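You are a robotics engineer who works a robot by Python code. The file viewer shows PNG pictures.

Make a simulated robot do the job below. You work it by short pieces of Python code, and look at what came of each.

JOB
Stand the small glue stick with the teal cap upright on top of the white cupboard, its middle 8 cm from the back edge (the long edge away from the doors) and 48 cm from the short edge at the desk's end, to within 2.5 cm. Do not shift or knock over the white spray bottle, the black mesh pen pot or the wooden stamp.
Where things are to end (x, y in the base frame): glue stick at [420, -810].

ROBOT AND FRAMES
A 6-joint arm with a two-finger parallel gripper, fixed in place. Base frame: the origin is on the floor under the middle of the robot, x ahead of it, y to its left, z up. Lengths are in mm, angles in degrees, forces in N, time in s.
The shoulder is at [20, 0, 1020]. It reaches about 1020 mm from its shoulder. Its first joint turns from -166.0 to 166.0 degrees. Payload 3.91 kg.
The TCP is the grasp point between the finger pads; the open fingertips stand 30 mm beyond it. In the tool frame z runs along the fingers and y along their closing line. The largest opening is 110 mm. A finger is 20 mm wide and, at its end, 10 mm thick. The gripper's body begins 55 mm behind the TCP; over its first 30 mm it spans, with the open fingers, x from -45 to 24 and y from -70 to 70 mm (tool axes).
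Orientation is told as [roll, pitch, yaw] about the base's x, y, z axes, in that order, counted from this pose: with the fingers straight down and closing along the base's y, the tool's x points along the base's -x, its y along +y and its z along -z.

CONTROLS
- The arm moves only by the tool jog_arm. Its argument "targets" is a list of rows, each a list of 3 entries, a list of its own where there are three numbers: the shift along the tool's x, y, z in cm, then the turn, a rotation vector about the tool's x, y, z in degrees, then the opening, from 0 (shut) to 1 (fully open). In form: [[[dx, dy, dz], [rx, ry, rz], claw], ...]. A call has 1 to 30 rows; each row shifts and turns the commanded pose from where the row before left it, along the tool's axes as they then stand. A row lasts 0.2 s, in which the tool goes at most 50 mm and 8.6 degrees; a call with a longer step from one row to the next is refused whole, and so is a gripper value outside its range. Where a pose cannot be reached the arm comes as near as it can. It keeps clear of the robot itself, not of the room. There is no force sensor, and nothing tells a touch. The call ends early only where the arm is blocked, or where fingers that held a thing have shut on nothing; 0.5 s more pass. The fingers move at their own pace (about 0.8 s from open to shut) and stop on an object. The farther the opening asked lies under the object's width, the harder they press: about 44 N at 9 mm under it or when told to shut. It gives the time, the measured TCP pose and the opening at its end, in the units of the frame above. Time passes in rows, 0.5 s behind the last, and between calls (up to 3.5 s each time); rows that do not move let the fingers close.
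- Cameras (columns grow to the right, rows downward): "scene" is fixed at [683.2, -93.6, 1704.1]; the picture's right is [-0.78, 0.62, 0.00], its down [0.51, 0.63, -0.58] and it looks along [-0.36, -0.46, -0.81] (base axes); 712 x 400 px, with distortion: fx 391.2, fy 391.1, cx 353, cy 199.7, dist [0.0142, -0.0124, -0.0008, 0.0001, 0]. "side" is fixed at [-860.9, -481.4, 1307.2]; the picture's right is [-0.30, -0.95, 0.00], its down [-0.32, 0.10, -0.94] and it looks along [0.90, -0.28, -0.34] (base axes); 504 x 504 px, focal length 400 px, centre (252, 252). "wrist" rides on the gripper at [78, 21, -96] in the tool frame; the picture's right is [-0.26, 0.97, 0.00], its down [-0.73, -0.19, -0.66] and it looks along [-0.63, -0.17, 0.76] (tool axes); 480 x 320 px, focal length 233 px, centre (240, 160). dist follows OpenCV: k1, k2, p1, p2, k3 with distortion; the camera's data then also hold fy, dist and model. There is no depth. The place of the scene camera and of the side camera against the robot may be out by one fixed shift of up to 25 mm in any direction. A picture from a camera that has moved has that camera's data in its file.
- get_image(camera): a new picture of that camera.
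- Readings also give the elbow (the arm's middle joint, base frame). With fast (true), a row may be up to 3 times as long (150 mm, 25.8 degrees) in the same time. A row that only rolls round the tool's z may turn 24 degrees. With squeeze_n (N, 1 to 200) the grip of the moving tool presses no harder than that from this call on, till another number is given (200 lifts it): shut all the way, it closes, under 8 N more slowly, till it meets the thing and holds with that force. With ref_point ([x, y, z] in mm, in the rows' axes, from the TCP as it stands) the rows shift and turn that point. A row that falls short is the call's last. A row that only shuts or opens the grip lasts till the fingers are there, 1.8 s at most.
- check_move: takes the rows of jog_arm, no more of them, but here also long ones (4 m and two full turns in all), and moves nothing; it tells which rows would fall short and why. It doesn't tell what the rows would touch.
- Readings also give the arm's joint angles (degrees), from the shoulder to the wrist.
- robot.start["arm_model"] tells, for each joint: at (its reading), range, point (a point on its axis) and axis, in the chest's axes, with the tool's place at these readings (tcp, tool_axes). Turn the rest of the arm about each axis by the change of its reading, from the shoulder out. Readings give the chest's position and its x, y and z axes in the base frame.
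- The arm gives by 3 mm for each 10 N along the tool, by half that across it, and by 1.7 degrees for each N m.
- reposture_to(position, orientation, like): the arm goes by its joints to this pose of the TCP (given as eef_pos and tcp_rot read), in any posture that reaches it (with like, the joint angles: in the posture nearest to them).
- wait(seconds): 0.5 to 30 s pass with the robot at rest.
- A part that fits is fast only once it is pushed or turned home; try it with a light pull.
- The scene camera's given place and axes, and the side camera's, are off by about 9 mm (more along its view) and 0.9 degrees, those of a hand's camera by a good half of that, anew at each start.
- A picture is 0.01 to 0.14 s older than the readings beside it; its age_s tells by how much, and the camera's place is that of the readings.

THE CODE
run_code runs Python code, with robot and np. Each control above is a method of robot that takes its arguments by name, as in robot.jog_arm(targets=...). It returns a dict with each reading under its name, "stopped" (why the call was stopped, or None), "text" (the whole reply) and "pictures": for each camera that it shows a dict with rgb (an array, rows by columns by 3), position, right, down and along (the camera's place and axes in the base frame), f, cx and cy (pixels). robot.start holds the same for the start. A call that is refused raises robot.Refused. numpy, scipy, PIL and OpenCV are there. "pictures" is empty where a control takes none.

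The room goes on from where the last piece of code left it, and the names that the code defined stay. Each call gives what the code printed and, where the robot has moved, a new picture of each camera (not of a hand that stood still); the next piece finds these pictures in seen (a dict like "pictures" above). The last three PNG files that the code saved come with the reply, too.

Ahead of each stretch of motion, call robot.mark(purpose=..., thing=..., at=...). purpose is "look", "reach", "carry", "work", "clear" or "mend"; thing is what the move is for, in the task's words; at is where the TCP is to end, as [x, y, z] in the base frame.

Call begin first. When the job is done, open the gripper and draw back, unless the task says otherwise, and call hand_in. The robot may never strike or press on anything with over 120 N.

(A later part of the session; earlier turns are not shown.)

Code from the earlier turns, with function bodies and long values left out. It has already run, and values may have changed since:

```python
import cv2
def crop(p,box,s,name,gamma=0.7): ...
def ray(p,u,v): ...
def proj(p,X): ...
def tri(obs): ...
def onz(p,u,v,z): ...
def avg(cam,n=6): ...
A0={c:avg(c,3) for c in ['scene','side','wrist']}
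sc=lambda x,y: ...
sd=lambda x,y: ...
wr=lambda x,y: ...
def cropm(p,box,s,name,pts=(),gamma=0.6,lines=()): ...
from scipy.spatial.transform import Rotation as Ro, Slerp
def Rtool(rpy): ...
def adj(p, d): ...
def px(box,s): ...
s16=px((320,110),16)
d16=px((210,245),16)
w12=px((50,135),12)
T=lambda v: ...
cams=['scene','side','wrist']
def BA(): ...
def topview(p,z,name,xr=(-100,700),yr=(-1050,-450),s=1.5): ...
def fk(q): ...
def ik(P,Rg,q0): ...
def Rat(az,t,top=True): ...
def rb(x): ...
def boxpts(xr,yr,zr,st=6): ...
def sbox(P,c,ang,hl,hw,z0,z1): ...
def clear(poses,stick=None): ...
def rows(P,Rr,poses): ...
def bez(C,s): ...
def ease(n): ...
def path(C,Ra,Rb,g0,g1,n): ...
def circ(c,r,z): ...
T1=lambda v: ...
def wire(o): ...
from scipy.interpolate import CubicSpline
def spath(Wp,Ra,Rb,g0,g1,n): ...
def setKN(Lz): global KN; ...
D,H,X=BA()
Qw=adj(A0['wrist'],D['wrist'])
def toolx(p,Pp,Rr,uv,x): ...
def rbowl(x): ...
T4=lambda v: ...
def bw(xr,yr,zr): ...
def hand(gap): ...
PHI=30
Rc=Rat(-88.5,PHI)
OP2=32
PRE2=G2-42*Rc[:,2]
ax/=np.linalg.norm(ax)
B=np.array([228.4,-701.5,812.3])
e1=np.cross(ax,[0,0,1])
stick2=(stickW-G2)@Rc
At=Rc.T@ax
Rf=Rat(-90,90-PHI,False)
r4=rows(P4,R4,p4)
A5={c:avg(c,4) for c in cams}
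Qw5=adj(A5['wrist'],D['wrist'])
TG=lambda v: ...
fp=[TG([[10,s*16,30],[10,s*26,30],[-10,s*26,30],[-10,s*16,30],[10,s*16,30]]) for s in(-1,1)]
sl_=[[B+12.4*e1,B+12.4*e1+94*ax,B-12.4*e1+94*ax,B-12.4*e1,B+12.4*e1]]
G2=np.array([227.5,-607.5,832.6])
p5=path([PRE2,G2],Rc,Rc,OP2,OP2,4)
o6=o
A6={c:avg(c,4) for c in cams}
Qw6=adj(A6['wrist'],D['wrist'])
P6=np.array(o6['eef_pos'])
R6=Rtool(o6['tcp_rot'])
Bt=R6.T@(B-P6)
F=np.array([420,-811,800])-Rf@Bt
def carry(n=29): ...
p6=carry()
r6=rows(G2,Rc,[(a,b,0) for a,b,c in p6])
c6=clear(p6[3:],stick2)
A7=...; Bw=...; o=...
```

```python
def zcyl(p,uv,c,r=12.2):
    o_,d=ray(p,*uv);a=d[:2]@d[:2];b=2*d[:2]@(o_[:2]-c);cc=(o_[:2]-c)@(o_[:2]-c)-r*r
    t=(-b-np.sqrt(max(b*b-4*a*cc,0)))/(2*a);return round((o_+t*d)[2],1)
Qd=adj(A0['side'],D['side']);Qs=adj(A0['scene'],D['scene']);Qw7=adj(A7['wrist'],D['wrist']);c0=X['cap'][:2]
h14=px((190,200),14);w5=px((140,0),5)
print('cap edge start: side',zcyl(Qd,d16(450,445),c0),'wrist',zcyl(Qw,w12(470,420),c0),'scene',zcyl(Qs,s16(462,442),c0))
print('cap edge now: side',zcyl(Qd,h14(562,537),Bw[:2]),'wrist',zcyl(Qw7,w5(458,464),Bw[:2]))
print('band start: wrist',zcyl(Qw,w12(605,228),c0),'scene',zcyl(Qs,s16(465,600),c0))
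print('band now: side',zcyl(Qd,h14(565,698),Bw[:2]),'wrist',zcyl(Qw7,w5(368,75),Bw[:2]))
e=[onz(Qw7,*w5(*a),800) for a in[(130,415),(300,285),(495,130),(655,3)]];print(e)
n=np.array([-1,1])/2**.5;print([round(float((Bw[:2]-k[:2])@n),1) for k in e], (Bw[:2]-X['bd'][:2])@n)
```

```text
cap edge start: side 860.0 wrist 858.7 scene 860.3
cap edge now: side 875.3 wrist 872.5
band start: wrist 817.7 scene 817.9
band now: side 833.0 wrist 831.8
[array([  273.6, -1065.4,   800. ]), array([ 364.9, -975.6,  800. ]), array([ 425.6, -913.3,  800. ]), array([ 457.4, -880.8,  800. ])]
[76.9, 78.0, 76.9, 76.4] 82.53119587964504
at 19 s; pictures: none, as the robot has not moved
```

```python
Pc=F+[0,0,15];Pd=F+[0,0,-1.5]
robot.mark(purpose='carry',thing='glue stick',at=Pd.round(1).tolist())
o=robot.jog_arm(targets=rows(Pc,Rf,[(F+[0,0,z],Rf,0) for z in(8,3,0.5,-1.5)]));print(o['text'],Pd)
A8={c:avg(c,4) for c in cams};Qw8=adj(A8['wrist'],D['wrist'])
cropm(Qw8,(140,0,360,230),5,'a.png')
cropm(adj(A8['side'],D['side']),(190,200,260,270),14,'b.png')
g=lambda p:p['rgb'][5:100,200:240].mean(2).astype(np.float32)
wm=np.eye(2,3,dtype=np.float32);print(cv2.findTransformECC(g(A7['wrist']),g(A8['wrist']),wm,cv2.MOTION_TRANSLATION))
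```

```text
t: 19.6
eef_pos: [420.6, -793.2, 894.4]
tcp_rot: [-0.6, -60.2, -89.3]
finger_gap: 23.4
joint angles: [56.9, 69.7, 0.0, 45.6, -73.7, 29.6, 89.0]
elbow: [229.5, -320.6, 1194.9]
joints allow a turn about the tool's z of: [80.0, -260.0]
chest position: [0.6, 1.1, 1020.5]
chest axes: [[1.0, 0.0, 0.0001], [0.0, 1.0, -0.0001], [-0.0001, 0.0001, 1.0]] [ 420.         -792.36096321  892.51127713]
(0.9461024193113373, array([[1.        , 0.        , 0.00785607],
       [0.        , 1.        , 0.10462116]], dtype=float32))
at 20 s; pictures: scene, wrist, side, a.png, b.png
```

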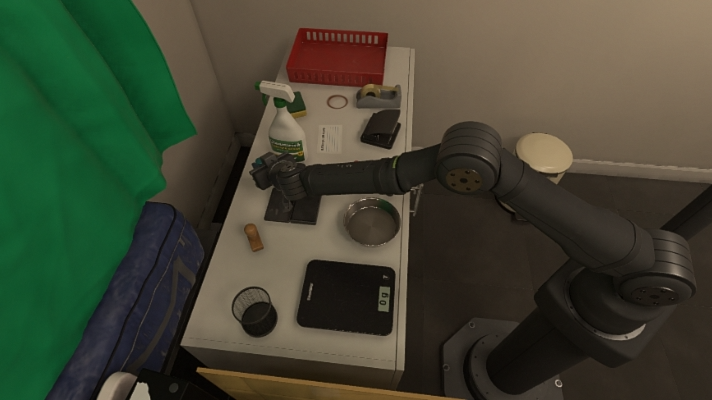

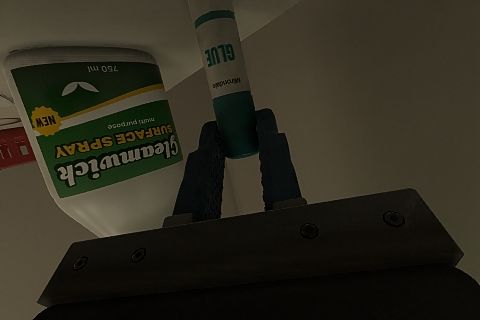

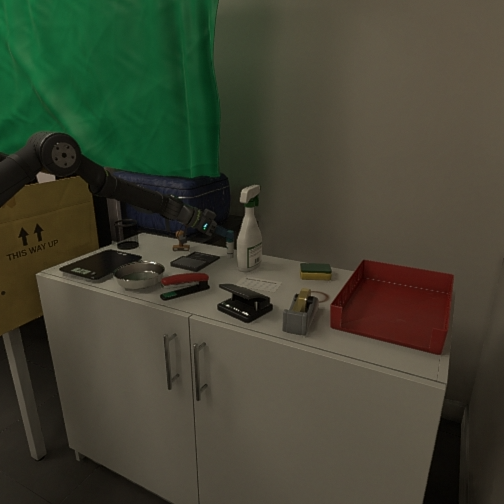

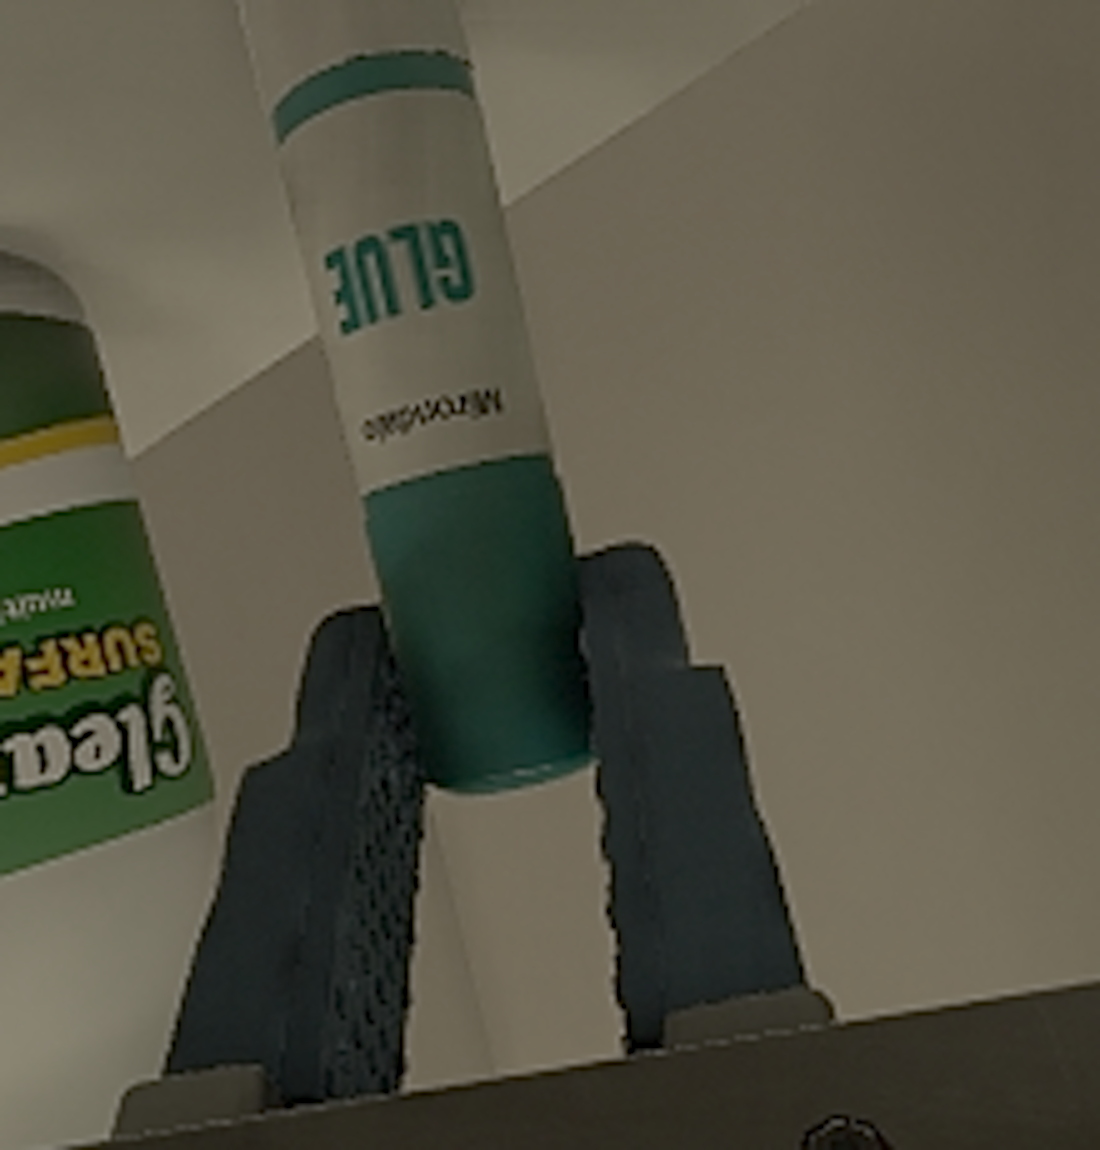

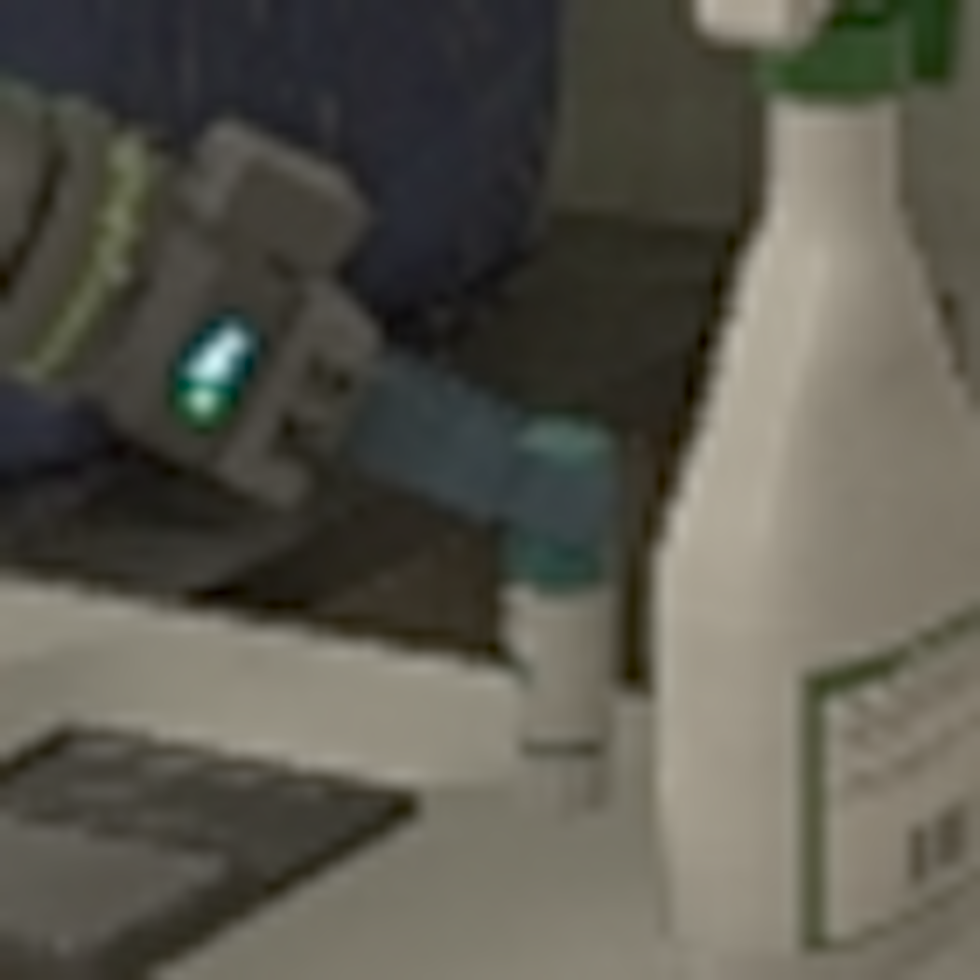

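```python
END=Pd-130*Rf[:,2]+[0,0,55]
p9=path([Pd,Pd-70*Rf[:,2],END],Rf,Rf,55,55,7)
p9=[(a,b,55 if i<3 else 110) for i,(a,b,c) in enumerate(p9)]
c9=clear([(Pd,Rf,55)]+p9);print(c9)
if min(c9.values())>15:
    robot.mark(purpose='clear',thing='glue stick',at=END.round(1).tolist())
    o=robot.jog_arm(targets=[[[0,0,0],[0,0,0],0.5]]+rows(Pd,Rf,p9));print(o['text'])
    A9={c:avg(c,4) for c in cams}
    L9=[circ([420,-810],12.4,800),circ([420,-810],12.4,895)]
    cropm(adj(A9['side'],D['side']),(190,200,260,270),14,'a.png',lines=L9)
    cropm(adj(A9['scene'],D['scene']),(235,135,305,205),14,'b.png',lines=L9)
    crop(np.vstack([A0['side']['rgb'][175:365,30:470],A9['side']['rgb'][175:365,30:470]]),(0,0,440,380),3,'c.png')
```

```text
{'bottle': 43, 'head': 84, 'stapler': 188, 'punch': 281, 'ink': 27, 'stamp': 68, 'bowl': 107, 'top': 45, 'stapler_rear': 164, 'hinge': 276, 'lever': 288}
t: 22.4
eef_pos: [420.6, -679.3, 1012.4]
tcp_rot: [0.2, -60.2, -90.2]
finger_gap: 109.7
joint angles: [51.4, 48.8, 0.0, 67.6, -75.0, 33.9, 93.8]
elbow: [203.7, -231.2, 1318.1]
joints allow a turn about the tool's z of: [80.0, -260.0]
chest position: [0.7, 1.0, 1020.5]
chest axes: [[1.0, 0.0, 0.0], [0.0, 1.0, 0.0], [0.0, 0.0, 1.0]]
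at 22 s; pictures: scene, wrist, side, a.png, b.png, c.png
```

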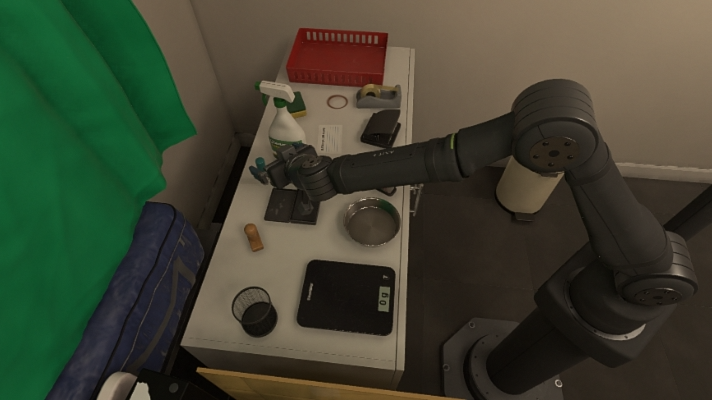

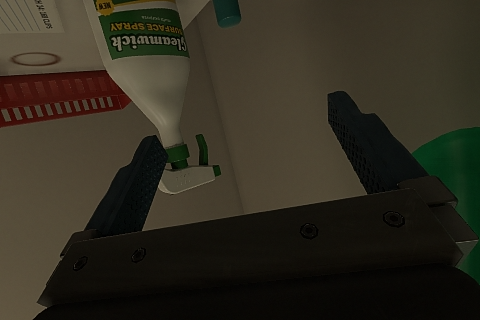

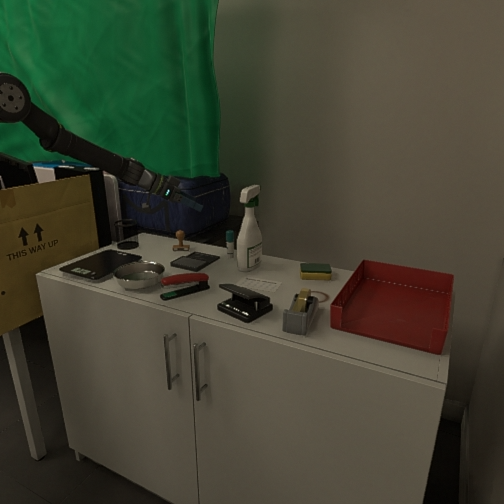

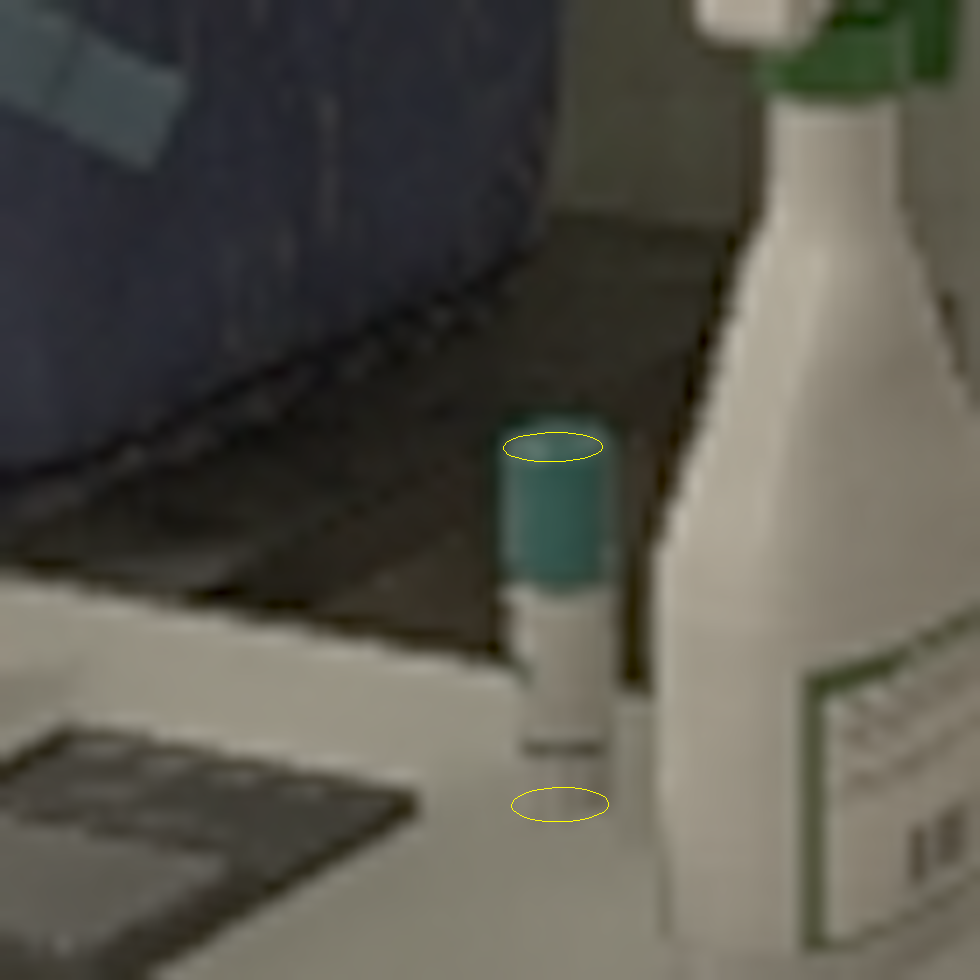

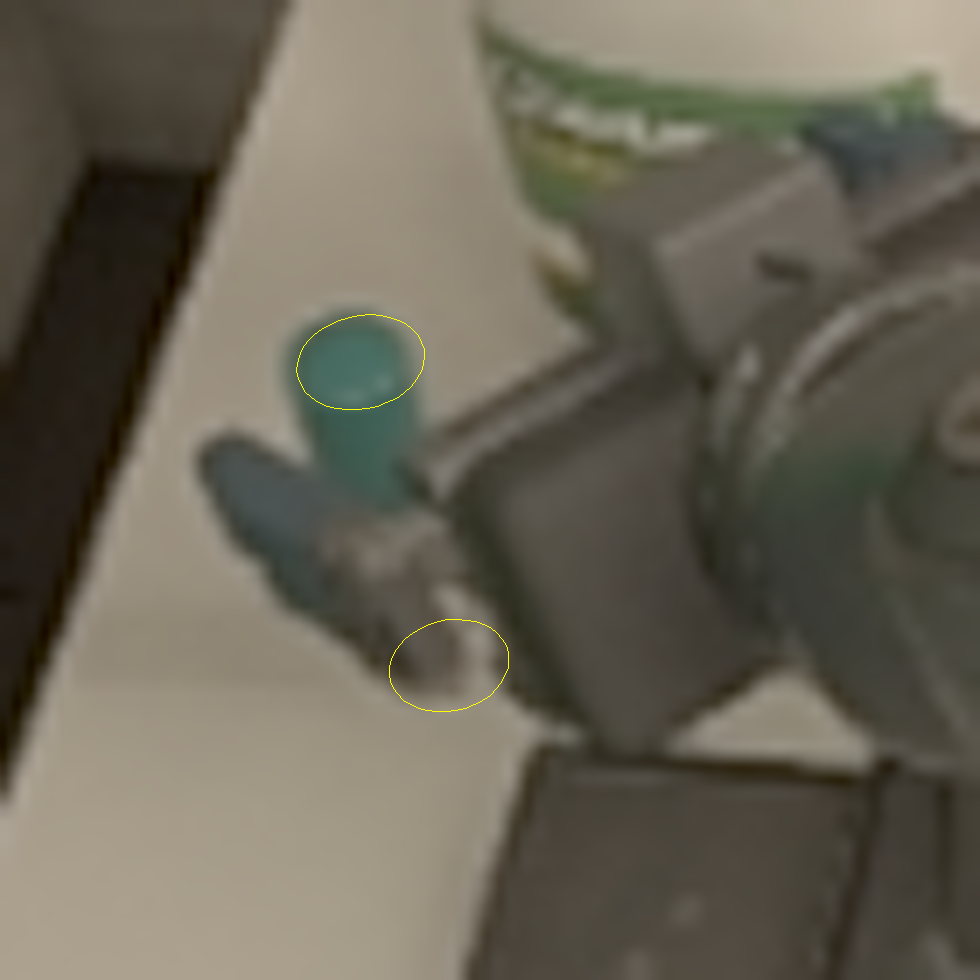

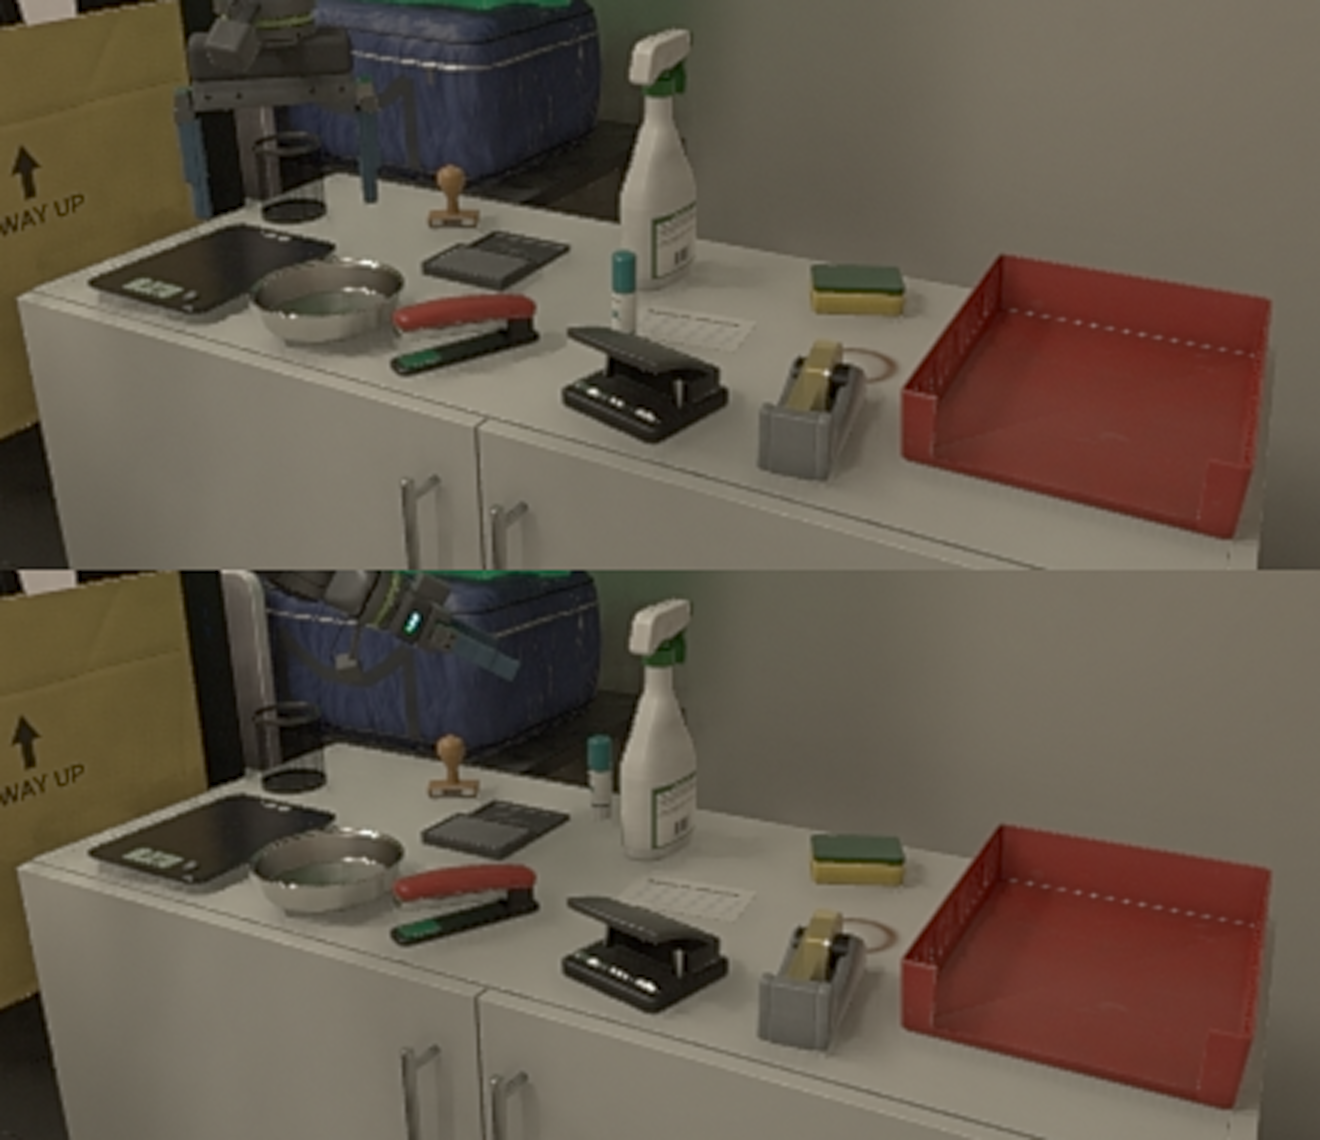

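```python
k14=px((235,135),14)
Xf,e=tri([(Qs,*k14(348,358)),(Qd,*h14(560,437))]);print(Xf,e)
u=(X['ff']-X['fd'])[:2];u/=np.linalg.norm(u);v=(X['fd']-X['bd'])[:2];v/=np.linalg.norm(v)
d=Xf[:2]-X['bd'][:2];print('from short edge',d@u,'from back edge',d@v)
for cam,bx in {'scene':{'bottle':(250,78,305,135),'stamp':(240,220,268,255),'pot':(228,283,282,340)},'side':{'bottle':(238,182,265,255),'stamp':(170,228,193,253),'stapler':(162,272,212,302),'bowl':(112,260,160,290)}}.items():
  for nm,(x0,y0,x1,y1) in bx.items():
    g=lambda p:p['rgb'][y0:y1,x0:x1].mean(2).astype(np.float32)
    wm=np.eye(2,3,dtype=np.float32);cc,wm=cv2.findTransformECC(g(A0[cam]),g(A9[cam]),wm,cv2.MOTION_TRANSLATION);print(cam,nm,round(cc,3),wm[:,2].round(2))
```

```text
[ 421.7 -812.   896.4] [0.6, 0.6]
from short edge 475.8411214864974 from back edge 80.37509746786677
scene bottle 1.0 [ 0.02 -0.03]
scene stamp 0.971 [-0.22  0.03]
scene pot 0.999 [-0.06 -0.05]
side bottle 0.999 [0.01 0.02]
side stamp 0.993 [-0.02  0.07]
side stapler 0.989 [-0.07 -0.01]
side bowl 0.992 [-0.07  0.1 ]
at 22 s; pictures: none, as the robot has not moved
```

Request:
hand_in()

```text
Handed in.
```

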